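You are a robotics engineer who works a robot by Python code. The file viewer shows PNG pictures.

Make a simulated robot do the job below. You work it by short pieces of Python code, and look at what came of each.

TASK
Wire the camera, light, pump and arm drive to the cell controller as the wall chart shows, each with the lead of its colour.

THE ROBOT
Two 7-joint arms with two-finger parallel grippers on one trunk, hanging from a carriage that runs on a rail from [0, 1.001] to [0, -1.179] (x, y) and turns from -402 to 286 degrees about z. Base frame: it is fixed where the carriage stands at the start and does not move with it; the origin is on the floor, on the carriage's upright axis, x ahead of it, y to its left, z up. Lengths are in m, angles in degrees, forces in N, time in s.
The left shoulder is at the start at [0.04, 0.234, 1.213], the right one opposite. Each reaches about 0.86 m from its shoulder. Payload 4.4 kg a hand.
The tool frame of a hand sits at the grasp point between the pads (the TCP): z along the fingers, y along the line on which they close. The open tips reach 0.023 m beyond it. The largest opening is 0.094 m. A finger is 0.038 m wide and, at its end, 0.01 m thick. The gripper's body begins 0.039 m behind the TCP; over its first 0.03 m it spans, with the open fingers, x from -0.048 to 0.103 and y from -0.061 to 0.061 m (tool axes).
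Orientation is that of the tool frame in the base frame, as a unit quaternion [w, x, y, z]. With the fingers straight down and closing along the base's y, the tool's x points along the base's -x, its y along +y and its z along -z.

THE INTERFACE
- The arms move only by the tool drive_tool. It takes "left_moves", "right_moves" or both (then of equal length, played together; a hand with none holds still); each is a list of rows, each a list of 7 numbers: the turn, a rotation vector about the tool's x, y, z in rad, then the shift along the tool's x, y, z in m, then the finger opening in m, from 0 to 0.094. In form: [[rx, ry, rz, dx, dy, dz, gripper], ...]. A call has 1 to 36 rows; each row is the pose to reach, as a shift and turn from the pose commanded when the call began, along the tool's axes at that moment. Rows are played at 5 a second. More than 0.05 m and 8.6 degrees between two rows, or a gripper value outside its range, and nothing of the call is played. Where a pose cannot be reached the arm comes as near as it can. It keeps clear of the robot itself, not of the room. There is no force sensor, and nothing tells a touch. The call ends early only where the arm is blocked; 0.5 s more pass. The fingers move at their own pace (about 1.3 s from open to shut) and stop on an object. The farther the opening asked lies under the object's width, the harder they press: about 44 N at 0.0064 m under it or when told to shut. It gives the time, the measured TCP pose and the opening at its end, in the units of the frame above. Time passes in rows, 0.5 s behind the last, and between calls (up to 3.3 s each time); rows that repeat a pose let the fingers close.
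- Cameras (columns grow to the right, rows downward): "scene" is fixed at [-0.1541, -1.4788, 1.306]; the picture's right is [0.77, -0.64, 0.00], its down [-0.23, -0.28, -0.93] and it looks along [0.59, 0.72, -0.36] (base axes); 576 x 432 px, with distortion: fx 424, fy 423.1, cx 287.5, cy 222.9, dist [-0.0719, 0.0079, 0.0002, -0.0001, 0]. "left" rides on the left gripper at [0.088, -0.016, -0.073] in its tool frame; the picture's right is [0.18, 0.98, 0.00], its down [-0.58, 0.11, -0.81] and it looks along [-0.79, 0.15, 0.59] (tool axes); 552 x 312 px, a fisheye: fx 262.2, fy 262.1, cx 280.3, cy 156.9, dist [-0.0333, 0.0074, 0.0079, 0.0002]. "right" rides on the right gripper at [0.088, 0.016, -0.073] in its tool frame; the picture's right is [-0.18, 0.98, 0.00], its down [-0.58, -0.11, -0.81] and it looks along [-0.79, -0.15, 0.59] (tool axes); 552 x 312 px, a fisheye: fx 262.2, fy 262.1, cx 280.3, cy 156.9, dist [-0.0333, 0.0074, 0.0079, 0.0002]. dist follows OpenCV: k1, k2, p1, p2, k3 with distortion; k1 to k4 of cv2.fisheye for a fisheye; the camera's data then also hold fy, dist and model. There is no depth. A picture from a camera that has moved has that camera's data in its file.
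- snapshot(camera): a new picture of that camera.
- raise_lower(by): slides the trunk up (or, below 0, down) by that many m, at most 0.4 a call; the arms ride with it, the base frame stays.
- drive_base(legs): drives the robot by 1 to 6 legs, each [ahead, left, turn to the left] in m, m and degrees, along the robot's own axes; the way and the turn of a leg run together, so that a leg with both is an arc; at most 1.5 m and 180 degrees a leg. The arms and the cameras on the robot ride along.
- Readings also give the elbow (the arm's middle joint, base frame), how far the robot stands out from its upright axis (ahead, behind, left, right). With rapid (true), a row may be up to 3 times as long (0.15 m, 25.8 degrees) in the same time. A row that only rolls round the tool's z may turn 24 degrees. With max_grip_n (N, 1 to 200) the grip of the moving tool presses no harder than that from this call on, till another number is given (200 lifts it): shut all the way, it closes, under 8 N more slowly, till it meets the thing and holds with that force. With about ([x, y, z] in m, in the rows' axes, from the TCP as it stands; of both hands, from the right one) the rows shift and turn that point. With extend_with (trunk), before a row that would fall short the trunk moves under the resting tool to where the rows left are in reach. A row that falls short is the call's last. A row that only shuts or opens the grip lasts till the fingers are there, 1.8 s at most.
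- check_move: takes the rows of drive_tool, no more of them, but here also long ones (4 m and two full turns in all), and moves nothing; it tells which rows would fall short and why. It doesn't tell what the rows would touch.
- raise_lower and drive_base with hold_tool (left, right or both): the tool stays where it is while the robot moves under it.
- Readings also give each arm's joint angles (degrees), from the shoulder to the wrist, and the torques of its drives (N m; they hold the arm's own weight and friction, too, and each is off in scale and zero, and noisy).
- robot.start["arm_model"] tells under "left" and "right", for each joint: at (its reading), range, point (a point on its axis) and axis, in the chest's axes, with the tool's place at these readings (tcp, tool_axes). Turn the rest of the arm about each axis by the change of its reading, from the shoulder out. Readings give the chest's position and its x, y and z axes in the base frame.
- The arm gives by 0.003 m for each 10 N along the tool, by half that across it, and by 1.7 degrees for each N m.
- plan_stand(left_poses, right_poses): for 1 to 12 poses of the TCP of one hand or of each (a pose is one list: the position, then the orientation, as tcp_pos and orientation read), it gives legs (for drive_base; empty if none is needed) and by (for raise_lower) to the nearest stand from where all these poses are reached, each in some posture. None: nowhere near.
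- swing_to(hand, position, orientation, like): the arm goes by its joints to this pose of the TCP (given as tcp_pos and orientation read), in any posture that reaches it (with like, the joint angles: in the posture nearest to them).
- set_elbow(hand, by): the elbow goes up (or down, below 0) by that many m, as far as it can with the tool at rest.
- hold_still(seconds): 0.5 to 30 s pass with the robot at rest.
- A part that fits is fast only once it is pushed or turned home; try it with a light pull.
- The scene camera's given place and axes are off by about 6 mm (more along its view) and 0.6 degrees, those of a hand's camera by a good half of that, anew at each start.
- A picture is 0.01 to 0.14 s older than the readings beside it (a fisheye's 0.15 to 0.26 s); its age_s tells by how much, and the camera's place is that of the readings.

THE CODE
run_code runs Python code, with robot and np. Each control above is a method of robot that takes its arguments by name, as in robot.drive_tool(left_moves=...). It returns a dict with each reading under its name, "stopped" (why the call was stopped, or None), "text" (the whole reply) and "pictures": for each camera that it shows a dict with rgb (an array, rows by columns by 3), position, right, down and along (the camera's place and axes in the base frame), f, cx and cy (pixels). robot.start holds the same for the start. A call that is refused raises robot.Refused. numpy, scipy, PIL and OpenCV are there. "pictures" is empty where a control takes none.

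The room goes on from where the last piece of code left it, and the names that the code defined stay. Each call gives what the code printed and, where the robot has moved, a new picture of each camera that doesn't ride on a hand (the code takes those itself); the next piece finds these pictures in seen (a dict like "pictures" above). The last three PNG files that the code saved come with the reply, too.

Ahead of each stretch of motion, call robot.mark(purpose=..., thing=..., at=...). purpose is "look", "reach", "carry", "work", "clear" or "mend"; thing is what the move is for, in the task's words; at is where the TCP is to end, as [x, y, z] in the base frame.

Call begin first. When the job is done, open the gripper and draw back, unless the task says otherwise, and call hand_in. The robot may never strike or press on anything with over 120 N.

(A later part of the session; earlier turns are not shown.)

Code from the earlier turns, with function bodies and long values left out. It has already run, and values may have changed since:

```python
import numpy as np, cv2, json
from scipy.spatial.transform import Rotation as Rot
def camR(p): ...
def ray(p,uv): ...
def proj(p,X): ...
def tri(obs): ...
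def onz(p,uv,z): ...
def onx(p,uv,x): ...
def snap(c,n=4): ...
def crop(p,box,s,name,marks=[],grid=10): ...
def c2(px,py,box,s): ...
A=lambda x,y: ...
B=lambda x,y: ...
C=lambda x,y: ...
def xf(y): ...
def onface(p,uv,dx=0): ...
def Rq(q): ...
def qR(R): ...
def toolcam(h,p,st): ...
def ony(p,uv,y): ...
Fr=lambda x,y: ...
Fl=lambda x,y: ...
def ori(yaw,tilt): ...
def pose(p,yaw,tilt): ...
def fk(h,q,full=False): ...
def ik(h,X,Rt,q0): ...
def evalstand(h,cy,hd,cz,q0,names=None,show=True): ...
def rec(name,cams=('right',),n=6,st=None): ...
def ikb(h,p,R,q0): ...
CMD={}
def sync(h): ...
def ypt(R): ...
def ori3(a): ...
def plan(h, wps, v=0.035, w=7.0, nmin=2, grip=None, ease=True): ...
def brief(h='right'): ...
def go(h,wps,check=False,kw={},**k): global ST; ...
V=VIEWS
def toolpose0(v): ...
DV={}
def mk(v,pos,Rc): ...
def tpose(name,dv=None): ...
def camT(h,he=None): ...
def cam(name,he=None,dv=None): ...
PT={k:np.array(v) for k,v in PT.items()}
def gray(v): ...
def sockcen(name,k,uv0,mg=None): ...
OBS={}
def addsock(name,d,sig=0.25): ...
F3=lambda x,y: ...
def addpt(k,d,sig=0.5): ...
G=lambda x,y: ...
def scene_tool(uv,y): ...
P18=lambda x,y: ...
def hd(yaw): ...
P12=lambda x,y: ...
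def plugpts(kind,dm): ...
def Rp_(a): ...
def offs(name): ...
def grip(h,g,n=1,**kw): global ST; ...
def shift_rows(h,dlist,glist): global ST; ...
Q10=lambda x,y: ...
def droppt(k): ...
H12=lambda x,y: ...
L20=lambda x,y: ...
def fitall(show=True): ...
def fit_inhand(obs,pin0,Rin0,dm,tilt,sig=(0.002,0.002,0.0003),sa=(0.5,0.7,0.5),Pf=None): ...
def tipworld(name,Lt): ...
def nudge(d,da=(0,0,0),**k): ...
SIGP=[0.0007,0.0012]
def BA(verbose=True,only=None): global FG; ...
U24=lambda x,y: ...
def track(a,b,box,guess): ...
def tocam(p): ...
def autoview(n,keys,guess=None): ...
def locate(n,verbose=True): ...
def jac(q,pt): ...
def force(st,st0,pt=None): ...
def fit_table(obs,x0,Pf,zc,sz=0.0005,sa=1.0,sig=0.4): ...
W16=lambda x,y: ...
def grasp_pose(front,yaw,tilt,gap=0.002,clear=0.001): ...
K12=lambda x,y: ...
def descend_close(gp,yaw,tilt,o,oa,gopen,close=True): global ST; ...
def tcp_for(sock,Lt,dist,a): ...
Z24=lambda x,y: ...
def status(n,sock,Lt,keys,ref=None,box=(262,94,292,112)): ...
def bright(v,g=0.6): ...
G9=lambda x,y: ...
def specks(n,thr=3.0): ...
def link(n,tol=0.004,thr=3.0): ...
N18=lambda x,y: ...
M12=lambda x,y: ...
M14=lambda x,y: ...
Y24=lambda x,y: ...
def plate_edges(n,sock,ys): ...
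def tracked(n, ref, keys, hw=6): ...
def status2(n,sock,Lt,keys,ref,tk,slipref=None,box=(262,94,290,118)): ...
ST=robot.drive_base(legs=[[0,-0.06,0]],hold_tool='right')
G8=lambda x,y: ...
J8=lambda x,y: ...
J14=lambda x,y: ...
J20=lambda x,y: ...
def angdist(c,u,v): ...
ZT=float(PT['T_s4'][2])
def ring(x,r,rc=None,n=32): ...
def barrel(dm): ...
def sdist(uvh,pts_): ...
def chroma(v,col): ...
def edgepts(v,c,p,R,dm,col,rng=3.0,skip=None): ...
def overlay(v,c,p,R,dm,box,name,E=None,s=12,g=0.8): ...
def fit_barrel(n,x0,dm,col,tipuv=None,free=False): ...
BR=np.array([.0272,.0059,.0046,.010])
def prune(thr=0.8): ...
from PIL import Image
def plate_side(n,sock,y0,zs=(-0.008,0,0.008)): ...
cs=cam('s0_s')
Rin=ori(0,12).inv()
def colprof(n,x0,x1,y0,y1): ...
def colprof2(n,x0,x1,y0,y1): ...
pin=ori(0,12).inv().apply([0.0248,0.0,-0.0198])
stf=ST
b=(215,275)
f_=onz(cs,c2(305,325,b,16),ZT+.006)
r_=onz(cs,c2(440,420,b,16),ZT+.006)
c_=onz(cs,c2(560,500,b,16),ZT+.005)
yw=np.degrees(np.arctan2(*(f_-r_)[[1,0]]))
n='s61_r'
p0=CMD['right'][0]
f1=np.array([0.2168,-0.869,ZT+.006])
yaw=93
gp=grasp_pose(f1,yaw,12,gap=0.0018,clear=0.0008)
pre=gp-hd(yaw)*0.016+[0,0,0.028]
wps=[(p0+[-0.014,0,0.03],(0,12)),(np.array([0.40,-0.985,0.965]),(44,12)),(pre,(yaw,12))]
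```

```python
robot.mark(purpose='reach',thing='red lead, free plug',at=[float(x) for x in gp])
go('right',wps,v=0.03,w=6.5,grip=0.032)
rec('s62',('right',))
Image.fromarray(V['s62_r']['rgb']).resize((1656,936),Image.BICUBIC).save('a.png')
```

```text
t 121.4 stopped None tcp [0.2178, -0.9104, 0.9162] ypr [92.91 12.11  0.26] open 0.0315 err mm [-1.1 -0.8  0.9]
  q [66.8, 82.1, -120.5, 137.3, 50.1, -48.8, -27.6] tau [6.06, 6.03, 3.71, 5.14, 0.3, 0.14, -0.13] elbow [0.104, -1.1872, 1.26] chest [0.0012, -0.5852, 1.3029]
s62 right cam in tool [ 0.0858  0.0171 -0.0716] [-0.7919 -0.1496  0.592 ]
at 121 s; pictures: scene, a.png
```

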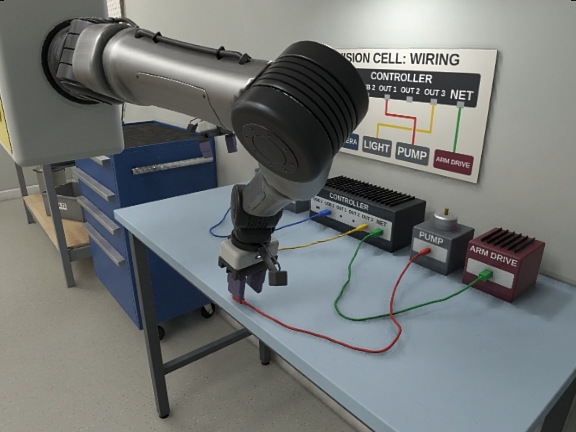

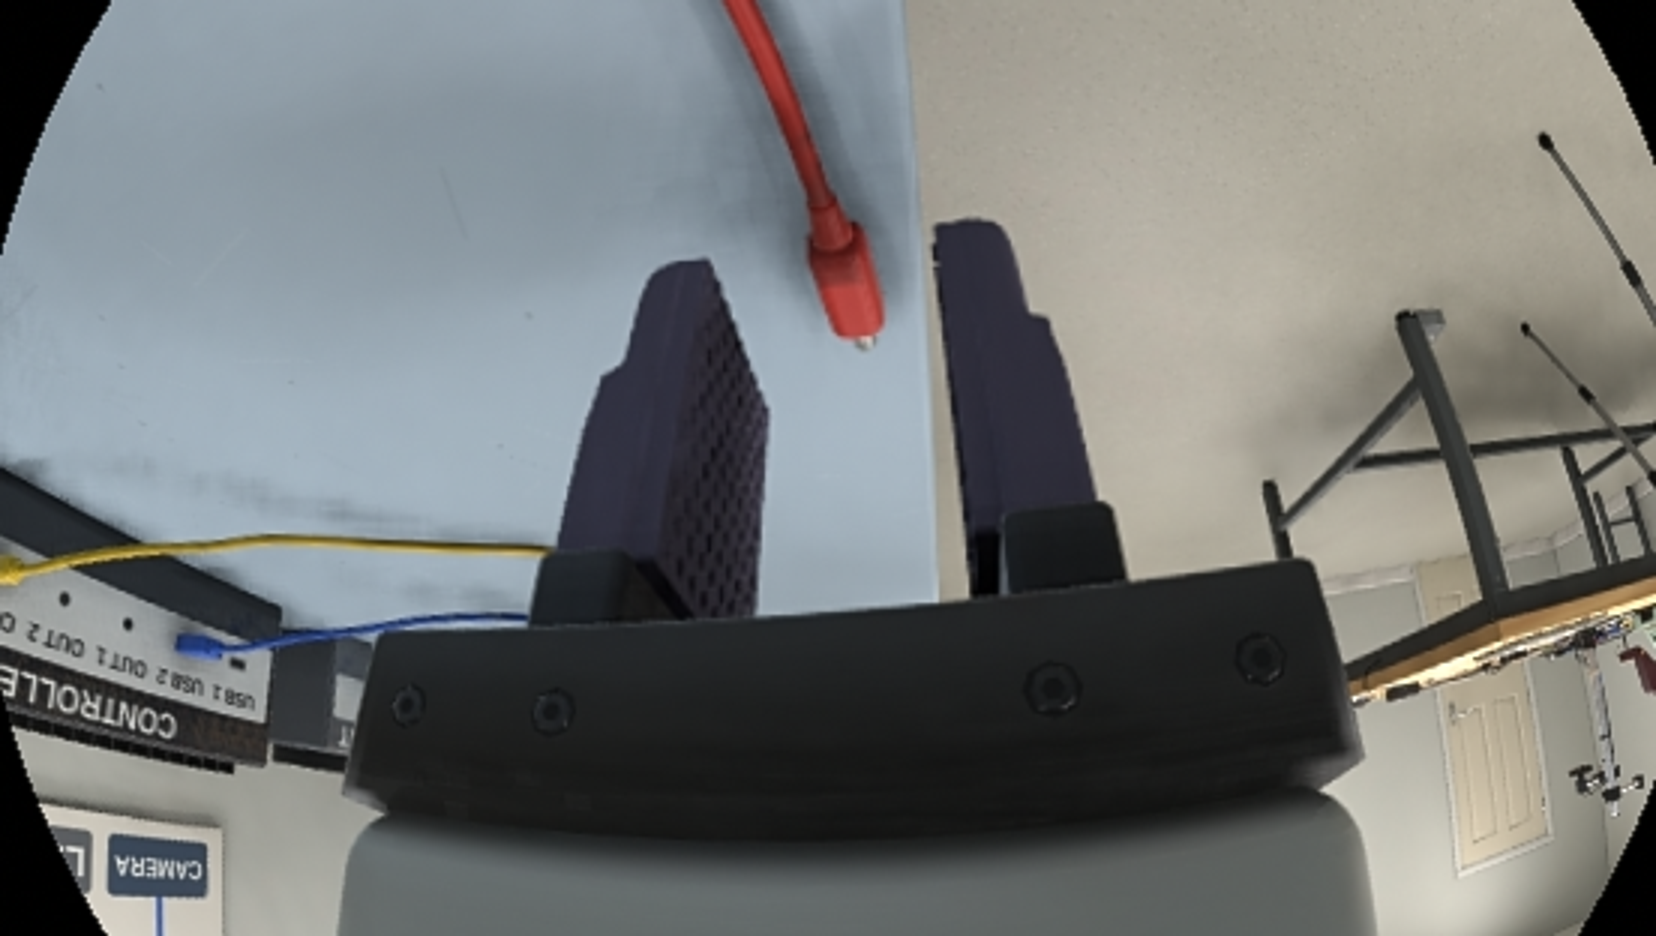

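```python
n='s62_r'
addsock(n,{'out2':F3(65,598),'out1':F3(128,624)})
link(n);locate(n)
x,E=fit_barrel(n,[f1[0],f1[1],ZT+.006,95,0,0],BR,'r')
overlay(V[n],cam(n),x[:3],Rp_(x[3:6]),BR,(250,55,315,130),'a.png',E=E,s=14)
o,oa=offs(n);print(o,oa)
```

```text
s62_r 12 specks 7 linked
s62_r dv [-2.4  1.1  0.2] [-0.02  0.01 -0.01] res [ 0.1 -0.5  0.  -0.3 -3.4  0.5  1.4  0.2  0.2  0.2  0.5  0.4  1.1  0.7  0.6 -1.1] +- [0.3 0.3 0.3]
pose [ 0.2143 -0.8673  0.8672 93.3382  0.3911 -0.8118] dims [0.0272 0.0059 0.0046 0.01  ] rms px 0.20700712656426148 57
[ 0.0041 -0.0015 -0.0006] [ 0.1447 -0.0966 -0.2469]
at 121 s; pictures: a.png
```

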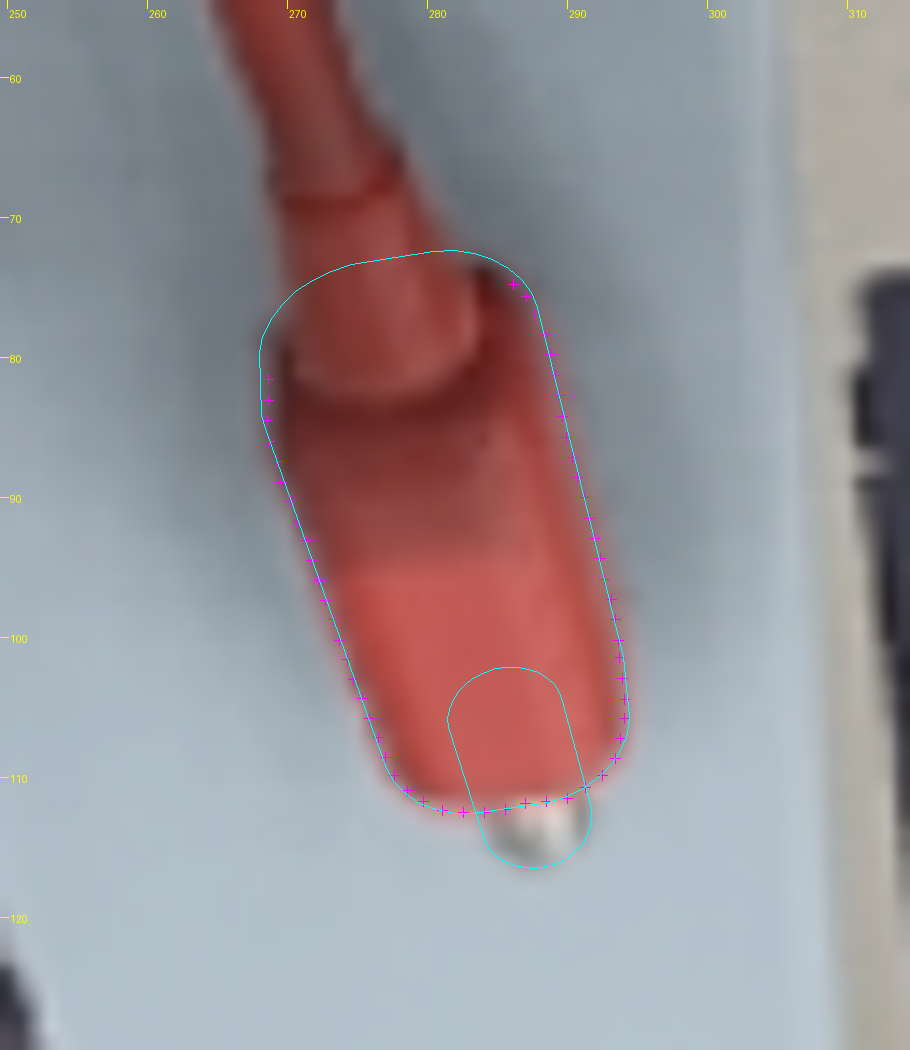

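```python
l=[(k,np.abs(proj(cam(n),PT[k])-o_[0]).max()) for (nn,k),o_ in OBS.items() if nn==n];print(l)
for k,e in l:
    if k.startswith('T_') and e>0.9: del OBS[(n,k)]
locate(n)
x,E=fit_barrel(n,x[:6],BR,'r');o,oa=offs(n);print(o,oa)
front=x[:3].copy();yaw=x[3];front[2]=ZT+0.0059
gp=grasp_pose(front,yaw,12,gap=0.0018,clear=0.0008)
descend_close(gp,yaw,12,o*0.95+[0,0,0.0003],oa,0.026)
rec('s63',('right',));n='s63_r'
Image.fromarray(V[n]['rgb']).resize((1656,936),Image.BICUBIC).save('a.png')
overlay(V[n],camT('right'),pin,Rin,BR,(230,65,330,160),'b.png',g=0.6)
```

```text
[('out2', np.float64(0.11376726905831447)), ('out1', np.float64(0.08495802431690436)), ('T_a58', np.float64(1.1878520281675335)), ('T_a42', np.float64(0.5013622435741354)), ('T_a38', np.float64(0.08693122184611468)), ('T_a51', np.float64(0.16245658600372082)), ('T_a43', np.float64(0.40085594620090603)), ('T_a44', np.float64(0.3789227303454368))]
s62_r dv [-2.3  1.3  0. ] [-0.01  0.01 -0.  ] res [-0.4 -0.3 -0.4 -0.2  1.3  0.1 -0.4  0.3 -0.1  0.5  0.7  0.7  0.4 -1. ] +- [0.3 0.3 0.3]
pose [ 0.2144 -0.8673  0.8672 93.3216  0.5104 -0.9837] dims [0.0272 0.0059 0.0046 0.01  ] rms px 0.22362824113462423 58
[ 0.004  -0.0017 -0.0005] [ 0.1368 -0.1087 -0.2505]
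t 123.2 stopped None tcp [0.2186, -0.8937, 0.8873] ypr [93.24 12.1   0.23] open 0.0107 err mm [-1.  -0.2  0.1]
  q [62.9, 76.3, -120.7, 134.3, 44.6, -47.1, -21.7] tau [7.11, 6.05, 3.67, 5.22, 0.2, 0.15, -0.12] elbow [0.1301, -1.1768, 1.2399] chest [0.0012, -0.5852, 1.3029]
s63 right cam in tool [ 0.0863  0.0176 -0.0725] [-0.7922 -0.1467  0.5923]
at 123 s; pictures: scene, a.png, b.png
```

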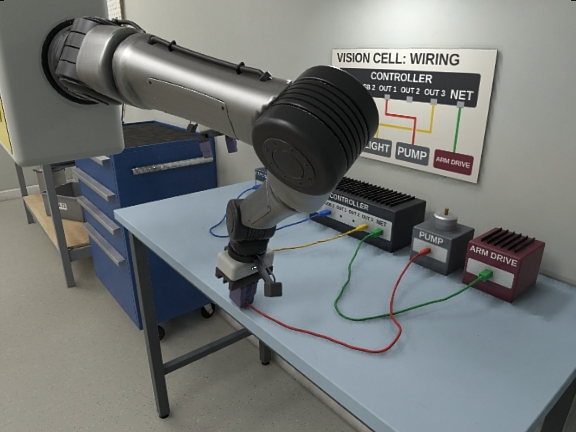

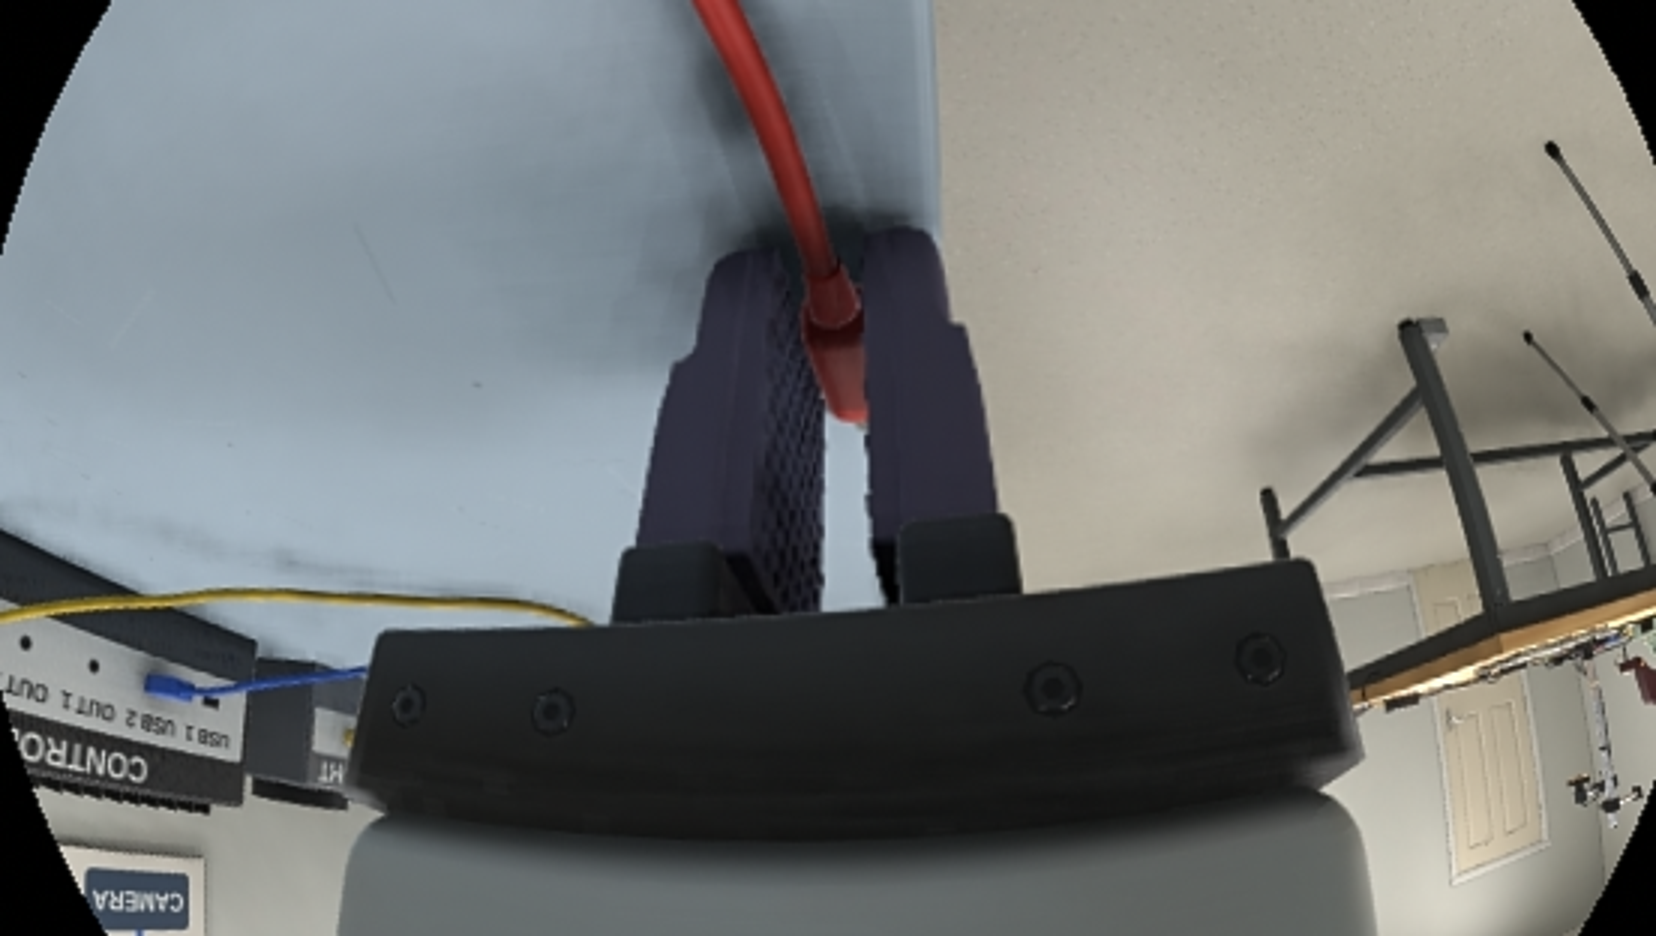

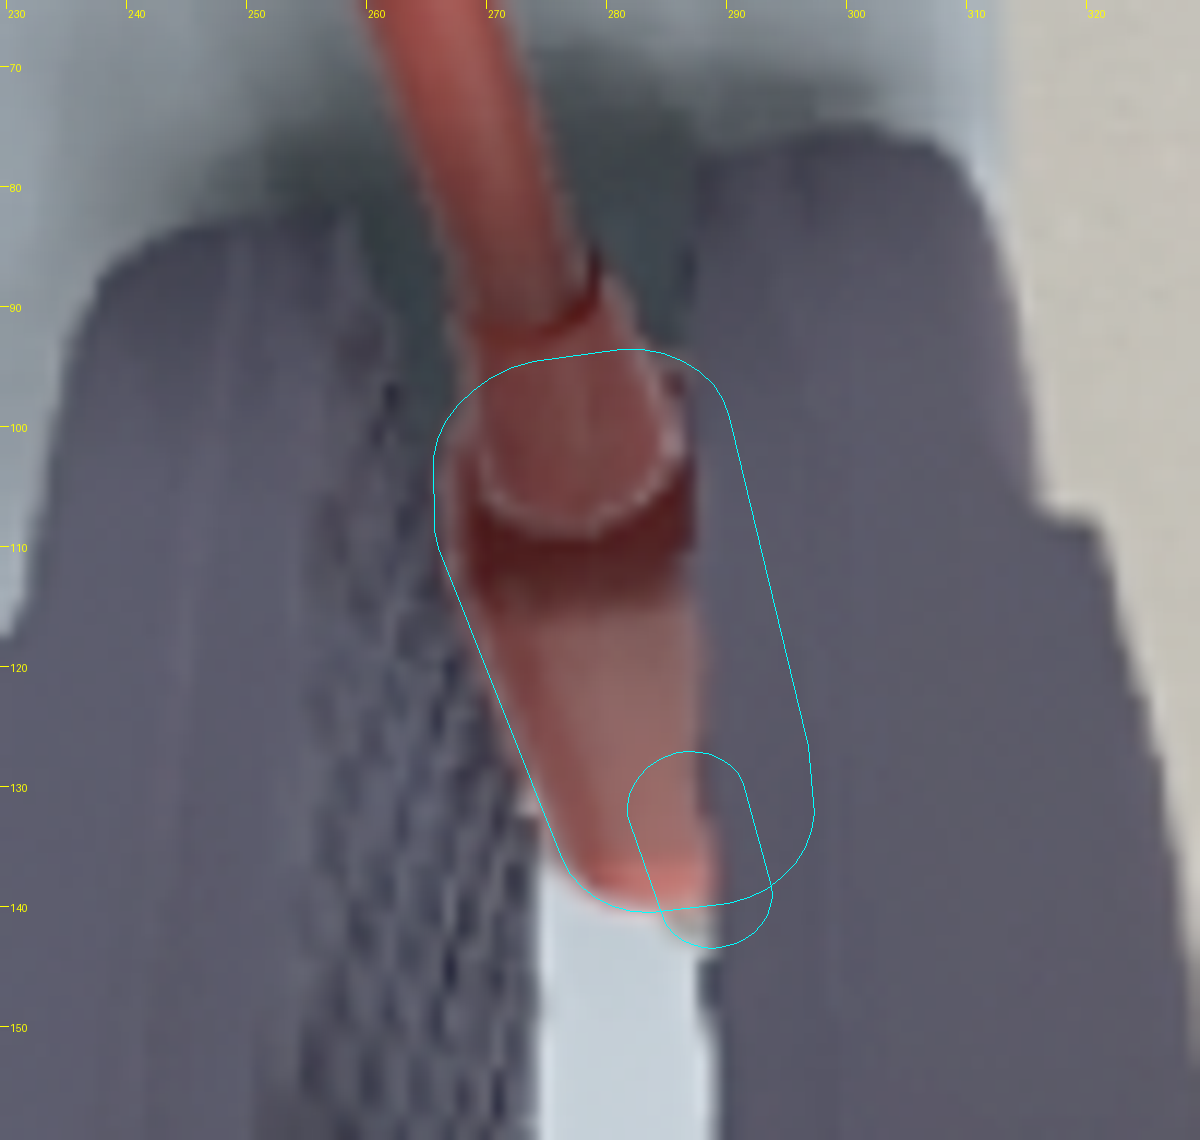

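```python
n='s63_r'
addsock(n,{'out2':F3(26,642),'out1':F3(94,666)})
link(n);locate(n)
t,R=tpose(n);print('ypt',ypt(R),'table based',ori(0,12).apply(R.inv().apply(front-t))*1000,colprof2(n,279,284,135,144))
pin=ori(0,12).inv().apply([0.0246,0.0,-0.0196])
tg=tcp_for(PT['out1'],BR[3],0.014,(0,12))+[0.001,0.0,0.0014]
p0=CMD['right'][0]
wps=[(p0+[0.004,0.005,0.026],(yaw-2,12)),(np.array([0.29,-0.82,0.934]),(55,12)),(np.array([0.41,-0.776,0.936]),(18,12)),(tg+[-0.05,0,0.001],(0,12)),(tg,(0,12))]
rows,end=plan('right',wps,v=0.027,w=6.0);txt=robot.check_move(right_moves=rows)['text'];print(len(rows),txt)
if 'every row is in reach' in txt:
    robot.mark(purpose='carry',thing='red lead plug to OUT 1',at=[float(v) for v in tg])
    go('right',wps,v=0.027,w=6.0);stf=ST
    rec('s64',('right',));n='s64_r'
    Image.fromarray(V[n]['rgb']).resize((1656,936),Image.BICUBIC).save('a.png')
    print(colprof2(n,279,284,135,144))
    overlay(V[n],camT('right'),pin,Rin,BR,(230,65,330,160),'b.png',g=0.6)
```

```text
s63_r 8 specks 7 linked
s63_r dv [-1.4  0.9 -0. ] [ 0.01  0.   -0.06] res [ 0.3 -0.1  0.2 -0.1  0.   0.1  1.4 -0.2  0.8  0.3 -4.9 -0.3  1.5  0.5] +- [0.3 0.3 0.3]
ypt [93.2274 12.115   0.2063] table based [ 24.6482   0.4566 -20.2318] (array([ 58,  67,  77,  77,  59,  27,  -5, -22, -27]), array([ 49,  49,  54,  56,  85, 135, 184, 187, 188]))
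24 every row is in reach
t 128.5 stopped None tcp [0.5702, -0.7654, 0.9298] ypr [-0.23 11.71  0.02] open 0.0107 err mm [-2.9  0.1 -0.7]
  q [67.9, 34.7, -91.8, 88.3, 61.4, -69.1, 59.4] tau [20.23, 1.99, 8.19, 2.42, 0.04, 0.1, -0.09] elbow [0.3394, -1.008, 1.1801] chest [0.0011, -0.5853, 1.3028]
s64 right cam in tool [ 0.0847  0.0159 -0.0719] [-0.7924 -0.1479  0.5918]
(array([31, 31, 29, 26, 19,  9,  0, -4, -5]), array([23, 24, 25, 28, 48, 72, 82, 83, 83]))
at 129 s; pictures: scene, a.png, b.png
```

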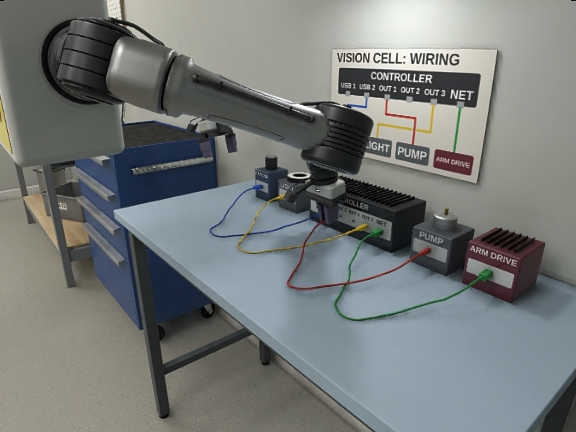

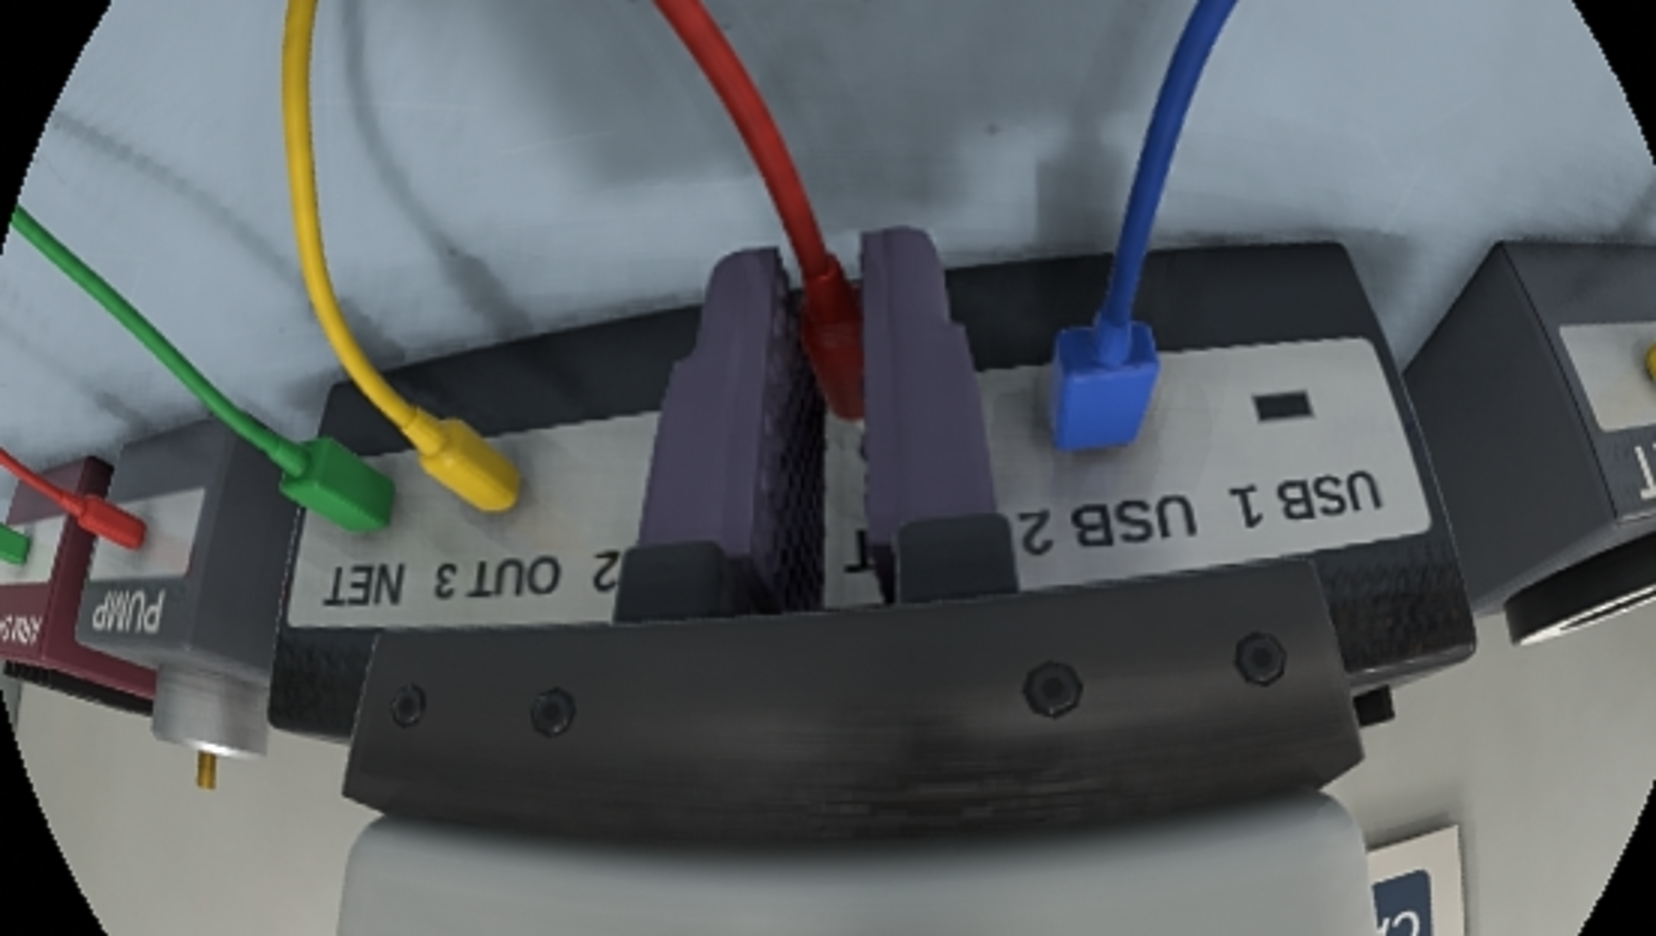

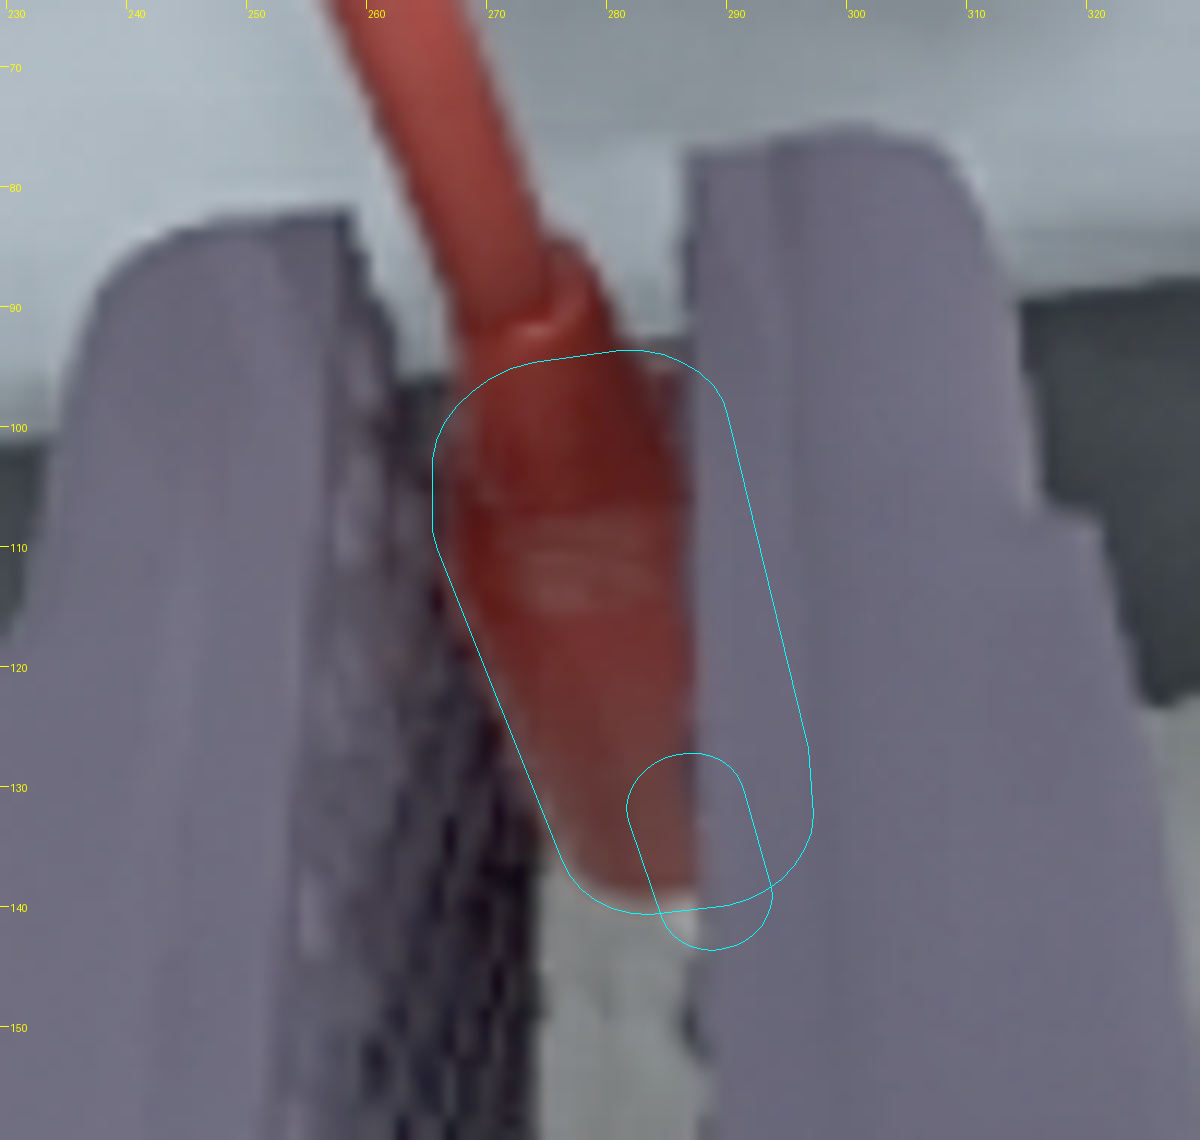

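```python
n='s64_r'
pin=ori(0,12).inv().apply([0.0247,0.0,-0.0197])
addsock(n,{'usb1':F3(1283,406)})
addpt('ctrlBL',{n:F3(1341,242)},1.0);addpt('ctrlBR',{n:F3(331,386)},0.9);addpt('lightBR',{n:F3(1502,240)},0.8)
link(n);SIGP[0]=0.001;locate(n)
for k in [k for (nn,k),o_ in OBS.items() if nn==n and k.startswith('T_') and np.abs(proj(cam(n),PT[k])-o_[0]).max()>0.9]: del OBS[(n,k)]
locate(n);SIGP[0]=0.0007
print([k for nn,k in OBS if nn==n])
tip,ang=tipworld(n,BR[3]);d=(PT['out1']-tip);print(d*1000,ang)
uv=[proj(cam(n),PT['out1']+[0,0.00385*np.cos(a),0.00385*np.sin(a)]) for a in np.linspace(0,2*np.pi,13)]
crop(bright(V[n],0.7),(265,125,325,175),16,'b.png',marks=uv)
for nn in ['s50_r','s64_r']: print(nn,plate_edges(nn,'out1',[-0.07 if nn=='s64_r' else -0.025,0.07 if nn=='s64_r' else 0.02,0.105])[:,0])
```

```text
s64_r 3 specks 3 linked
s64_r dv [ 1.2  0.3 -0.1] [-0.01  0.02 -0.05] res [-0.9 -0.3  1.5  0.1  0.5 -0.4 -1.5  0.8  0.6  0.2 -2.5 -0.7  2.5  0.6] +- [0.2 0.2 0.2]
s64_r dv [ 1.2  0.3 -0.1] [-0.01  0.02 -0.05] res [-0.9 -0.3  1.5  0.1  0.5 -0.4 -1.5  0.8  0.6  0.2 -2.5 -0.7  2.5  0.6] +- [0.2 0.2 0.2]
['usb1', 'ctrlBL', 'ctrlBR', 'lightBR', 'T_s4', 'T_a58', 'T_a36']
[12.943  -0.1212 -0.1634] [-0.2709  0.2988 -0.0178]
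s50_r [-15.89 -16.06 -16.06]
s64_r [-16.18 -15.93 -15.89]
at 129 s; pictures: b.png
```

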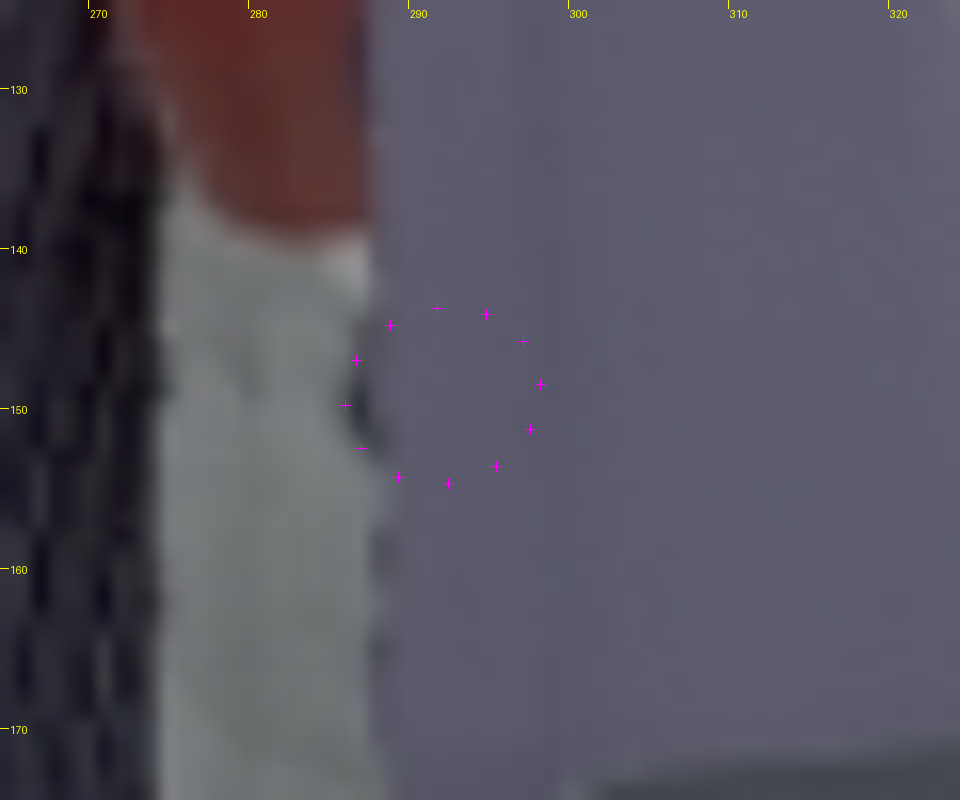

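```python
robot.mark(purpose='work',thing='red lead plug into OUT 1',at=[0.594,-0.7656,0.9305])
dy,dz=-0.0002,0.0
shift_rows('right',[[0.004,dy,dz],[0.0085,dy,dz],[0.0125,dy,dz],[0.0155,dy,dz],[0.0185,dy,dz],[0.021,dy,dz]],[0]*6)
force(ST,stf)
d=status2('s65','out1',BR[3],['usb1'],'s64_r',['ctrlBL','ctrlBR','lightBR'],'s64_r')
crop(bright(V['s65_r'],0.8),(180,55,400,205),6,'a.png')
```

```text
t 130.1 stopped None tcp [0.589, -0.766, 0.9303] ypr [-0.12 11.25  0.01] open 0.0107 err mm [-5.1 -0.3 -0.2]
  q [68.2, 32.8, -91.1, 83.8, 63.0, -68.9, 56.2] tau [23.08, 1.98, 8.95, 0.17, -1.07, 0.98, -0.16] elbow [0.3459, -1.0003, 1.1773] chest [-0.0018, -0.5859, 1.3049]
force on the thing [ 9.2  0.4 -2.5] resid [ 0.64 -0.29 -0.54 -0.15  0.03 -0.01 -0.06]
s65 right cam in tool [ 0.0876  0.0167 -0.0721] [-0.7938 -0.1478  0.59  ]
s65_r dv [ 0.6  0.2 -0.6] [ 0.04  0.   -0.02] res [-0.1  0.1  0.1  0.5  0.1 -0.6 -0.1 -0.3] +- [0.2 0.2 0.2]
socket - tip mm [-3.75  0.03  0.22] plug angles [-0.13  0.66  0.04]
slip px (array([ 0.0392, -0.1194]), np.float64(6.639748064329062))
at 130 s; pictures: scene, a.png
```

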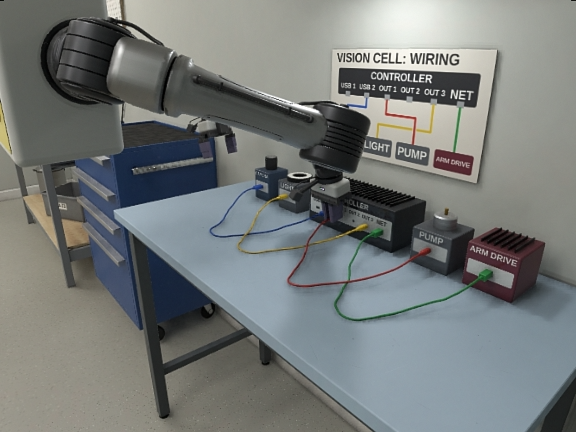

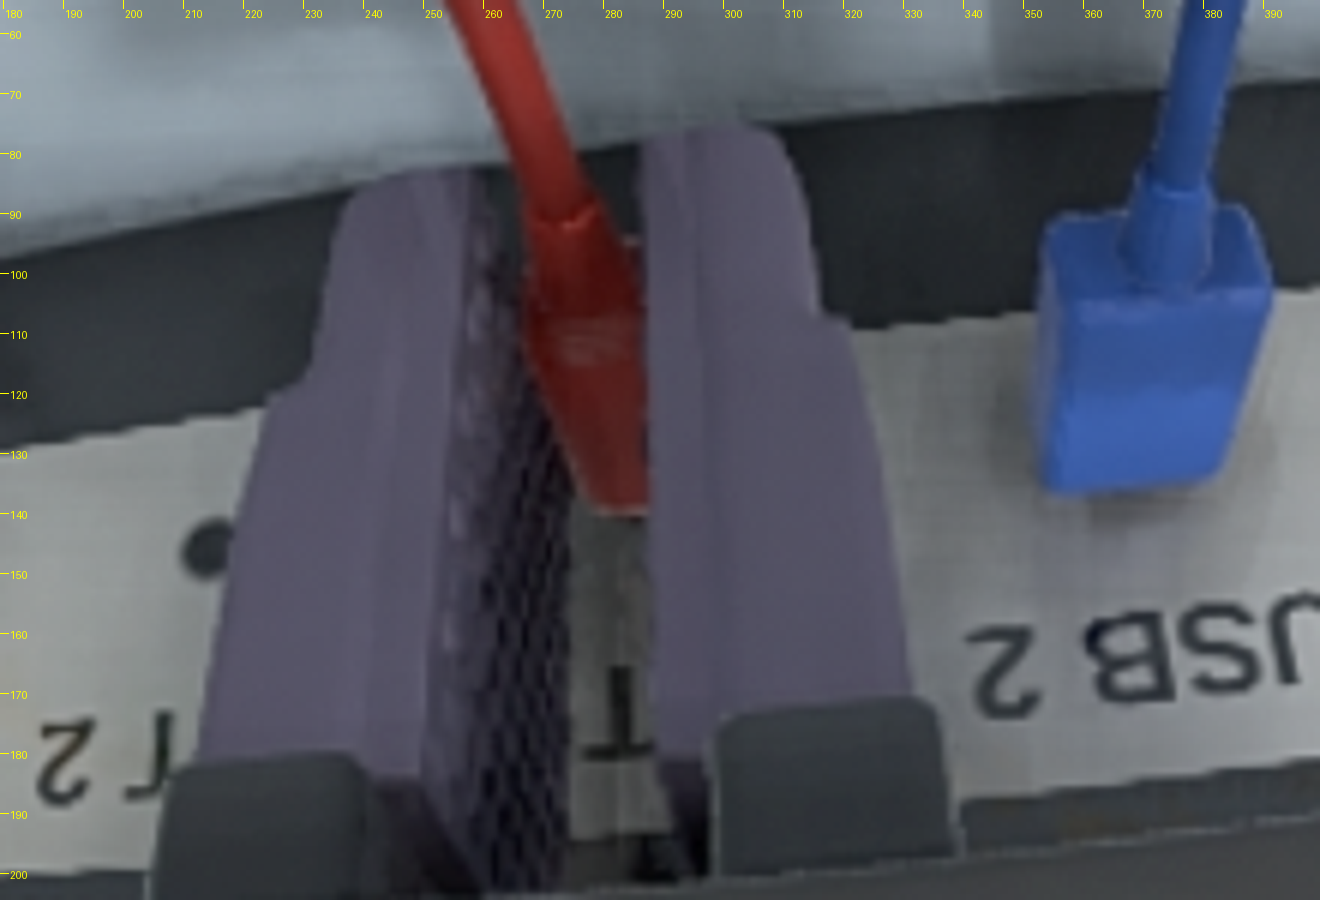

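```python
shift_rows('right',[[0.0035,0,0],[0.007,0,0],[0.010,0,0],[0.0128,0,0]],[0]*4)
force(ST,stf)
d=status2('s66','out1',BR[3],['usb1'],'s64_r',['ctrlBL','ctrlBR','lightBR'],'s64_r')
```

```text
t 131.1 stopped None tcp [0.5934, -0.7659, 0.9307] ypr [-0.01 10.78  0.12] open 0.0107 err mm [-13.5  -0.2   0.2]
  q [68.5, 31.8, -90.6, 81.5, 64.0, -69.1, 54.6] tau [25.98, 2.43, 10.4, -4.3, -3.25, 3.01, -0.18] elbow [0.3476, -0.9903, 1.1812] chest [-0.0038, -0.587, 1.3029]
force on the thing [ 29.    1.7 -10.9] resid [ 0.78 -0.19 -0.65 -0.19  0.06  0.   -0.06]
s66 right cam in tool [ 0.0861  0.0173 -0.0723] [-0.7922 -0.1515  0.5911]
s66_r dv [ 0.7 -0.2 -1. ] [ 0.02 -0.   -0.05] res [ 0.2 -0.   0.   0.8 -0.2 -0.6 -0.5 -0.3] +- [0.2 0.2 0.2]
socket - tip mm [-8.7   0.18  0.25] plug angles [-0.11  1.19  0.05]
slip px (array([ 0.0772, -0.1226]), np.float64(7.076538287097892))
at 131 s; pictures: scene
```

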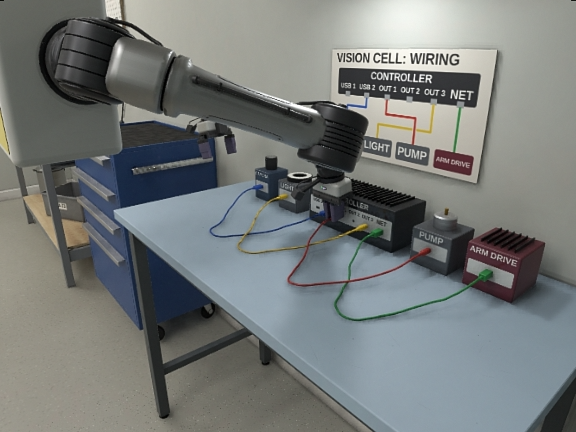

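```python
shift_rows('right',[[-0.006,0,0],[-0.0115,0,0],[-0.015,0,0]],[0]*3)
force(ST,stf)
d=status2('s67','out1',BR[3],['usb1'],'s64_r',['ctrlBL','ctrlBR','lightBR'],'s64_r')
```

```text
t 131.9 stopped None tcp [0.593, -0.7659, 0.9302] ypr [-0.23 11.71  0.02] open 0.0107 err mm [ 1.1 -0.2 -0.3]
  q [67.9, 32.7, -90.6, 83.4, 62.5, -68.8, 56.1] tau [20.77, 1.33, 7.79, 3.5, 0.46, -0.15, -0.16] elbow [0.3469, -0.9961, 1.1763] chest [-0.0002, -0.5865, 1.3029]
force on the thing [-3.7  0.3  2.5] resid [ 0.51 -0.21 -0.5  -0.04  0.   -0.01 -0.06]
s67 right cam in tool [ 0.0878  0.017  -0.0721] [-0.7936 -0.1467  0.5903]
s67_r dv [ 1.3 -0.1 -0.9] [ 0.05  0.01 -0.01] res [-0.3  0.8  0.4  0.3  0.3 -0.9 -0.3 -0.9] +- [0.2 0.2 0.2]
socket - tip mm [-8.5   0.1   0.33] plug angles [-0.22  0.23  0.1 ]
slip px (array([0.1082, 0.0371]), np.float64(6.821084420987156))
at 132 s; pictures: scene
```

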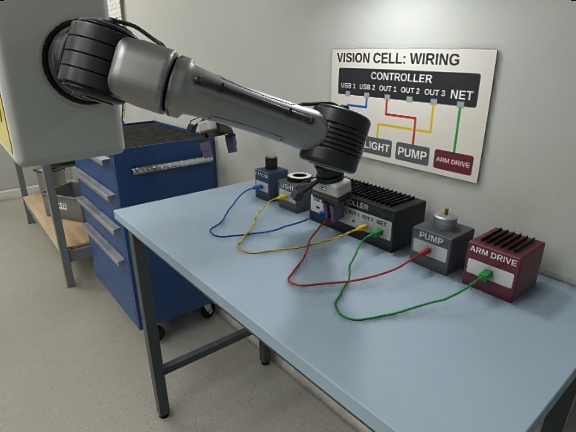

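```python
end_=np.array([0.44,-0.78,1.02])
robot.mark(purpose='clear',thing='red lead plug in OUT 1',at=[float(v) for v in end_])
grip('right',0.026)
rec('s68',('right',));n='s68_r';DV[n]=DV['s67_r'].copy();autoview(n,['usb1']);tracked(n,'s64_r',['ctrlBL','ctrlBR','lightBR']);SIGP[0]=0.0015;locate(n);SIGP[0]=0.0007
overlay(V[n],cam(n),PT['out1'],Rot.identity(),BR,(230,65,330,165),'a.png',s=10)
p0=CMD['right'][0]
wps=[(p0+[-0.014,0,0.03],(0,12)),(np.array([0.52,-0.772,0.995]),(0,13)),(end_,(0,15))]
go('right',wps,v=0.03,w=6.5,grip=0.032)
rec('s69',('right','left','scene'))
Image.fromarray(V['s69_r']['rgb']).resize((1656,936),Image.BICUBIC).save('b.png')
crop(V['s69_s'],(195,40,555,340),4,'c.png',grid=0)
```

```text
t 132.7 stopped None tcp [0.5905, -0.7663, 0.9312] ypr [-0.23 11.82  0.02] open 0.0257 err mm [-1.4 -0.6  0.7]
  q [67.9, 32.8, -90.6, 83.8, 62.3, -68.8, 56.5] tau [21.49, 2.5, 7.8, 2.38, 0.08, 0.08, -0.17] elbow [0.3419, -0.9985, 1.1797] chest [-0.0007, -0.5866, 1.3031]
s68 right cam in tool [ 0.087   0.0186 -0.0706] [-0.793  -0.1474  0.591 ]
s68_r dv [ 0.9  0.3 -1.5] [ 0.11  0.01 -0.06] res [-0.3  0.8  0.3  0.5  0.1 -1.7 -0.1 -0.4] +- [0.2 0.2 0.2]
t 134.8 stopped None tcp [0.4392, -0.7801, 1.019] ypr [-0.23 14.48  0.03] open 0.0317 err mm [-0.8 -0.1 -1. ]
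  q [71.7, 49.7, -91.2, 124.7, 57.4, -81.1, 77.9] tau [15.86, 2.83, 7.52, 2.81, 0.0, 0.04, -0.16] elbow [0.2901, -1.0867, 1.2171] chest [0.0003, -0.5865, 1.3021]
s69 right cam in tool [ 0.0858  0.0171 -0.0717] [-0.7923 -0.1499  0.5914]
s69 left cam in tool [ 0.0892 -0.0154 -0.0725] [-0.7938  0.1483  0.5897]
at 135 s; pictures: scene, a.png, b.png, c.png
```

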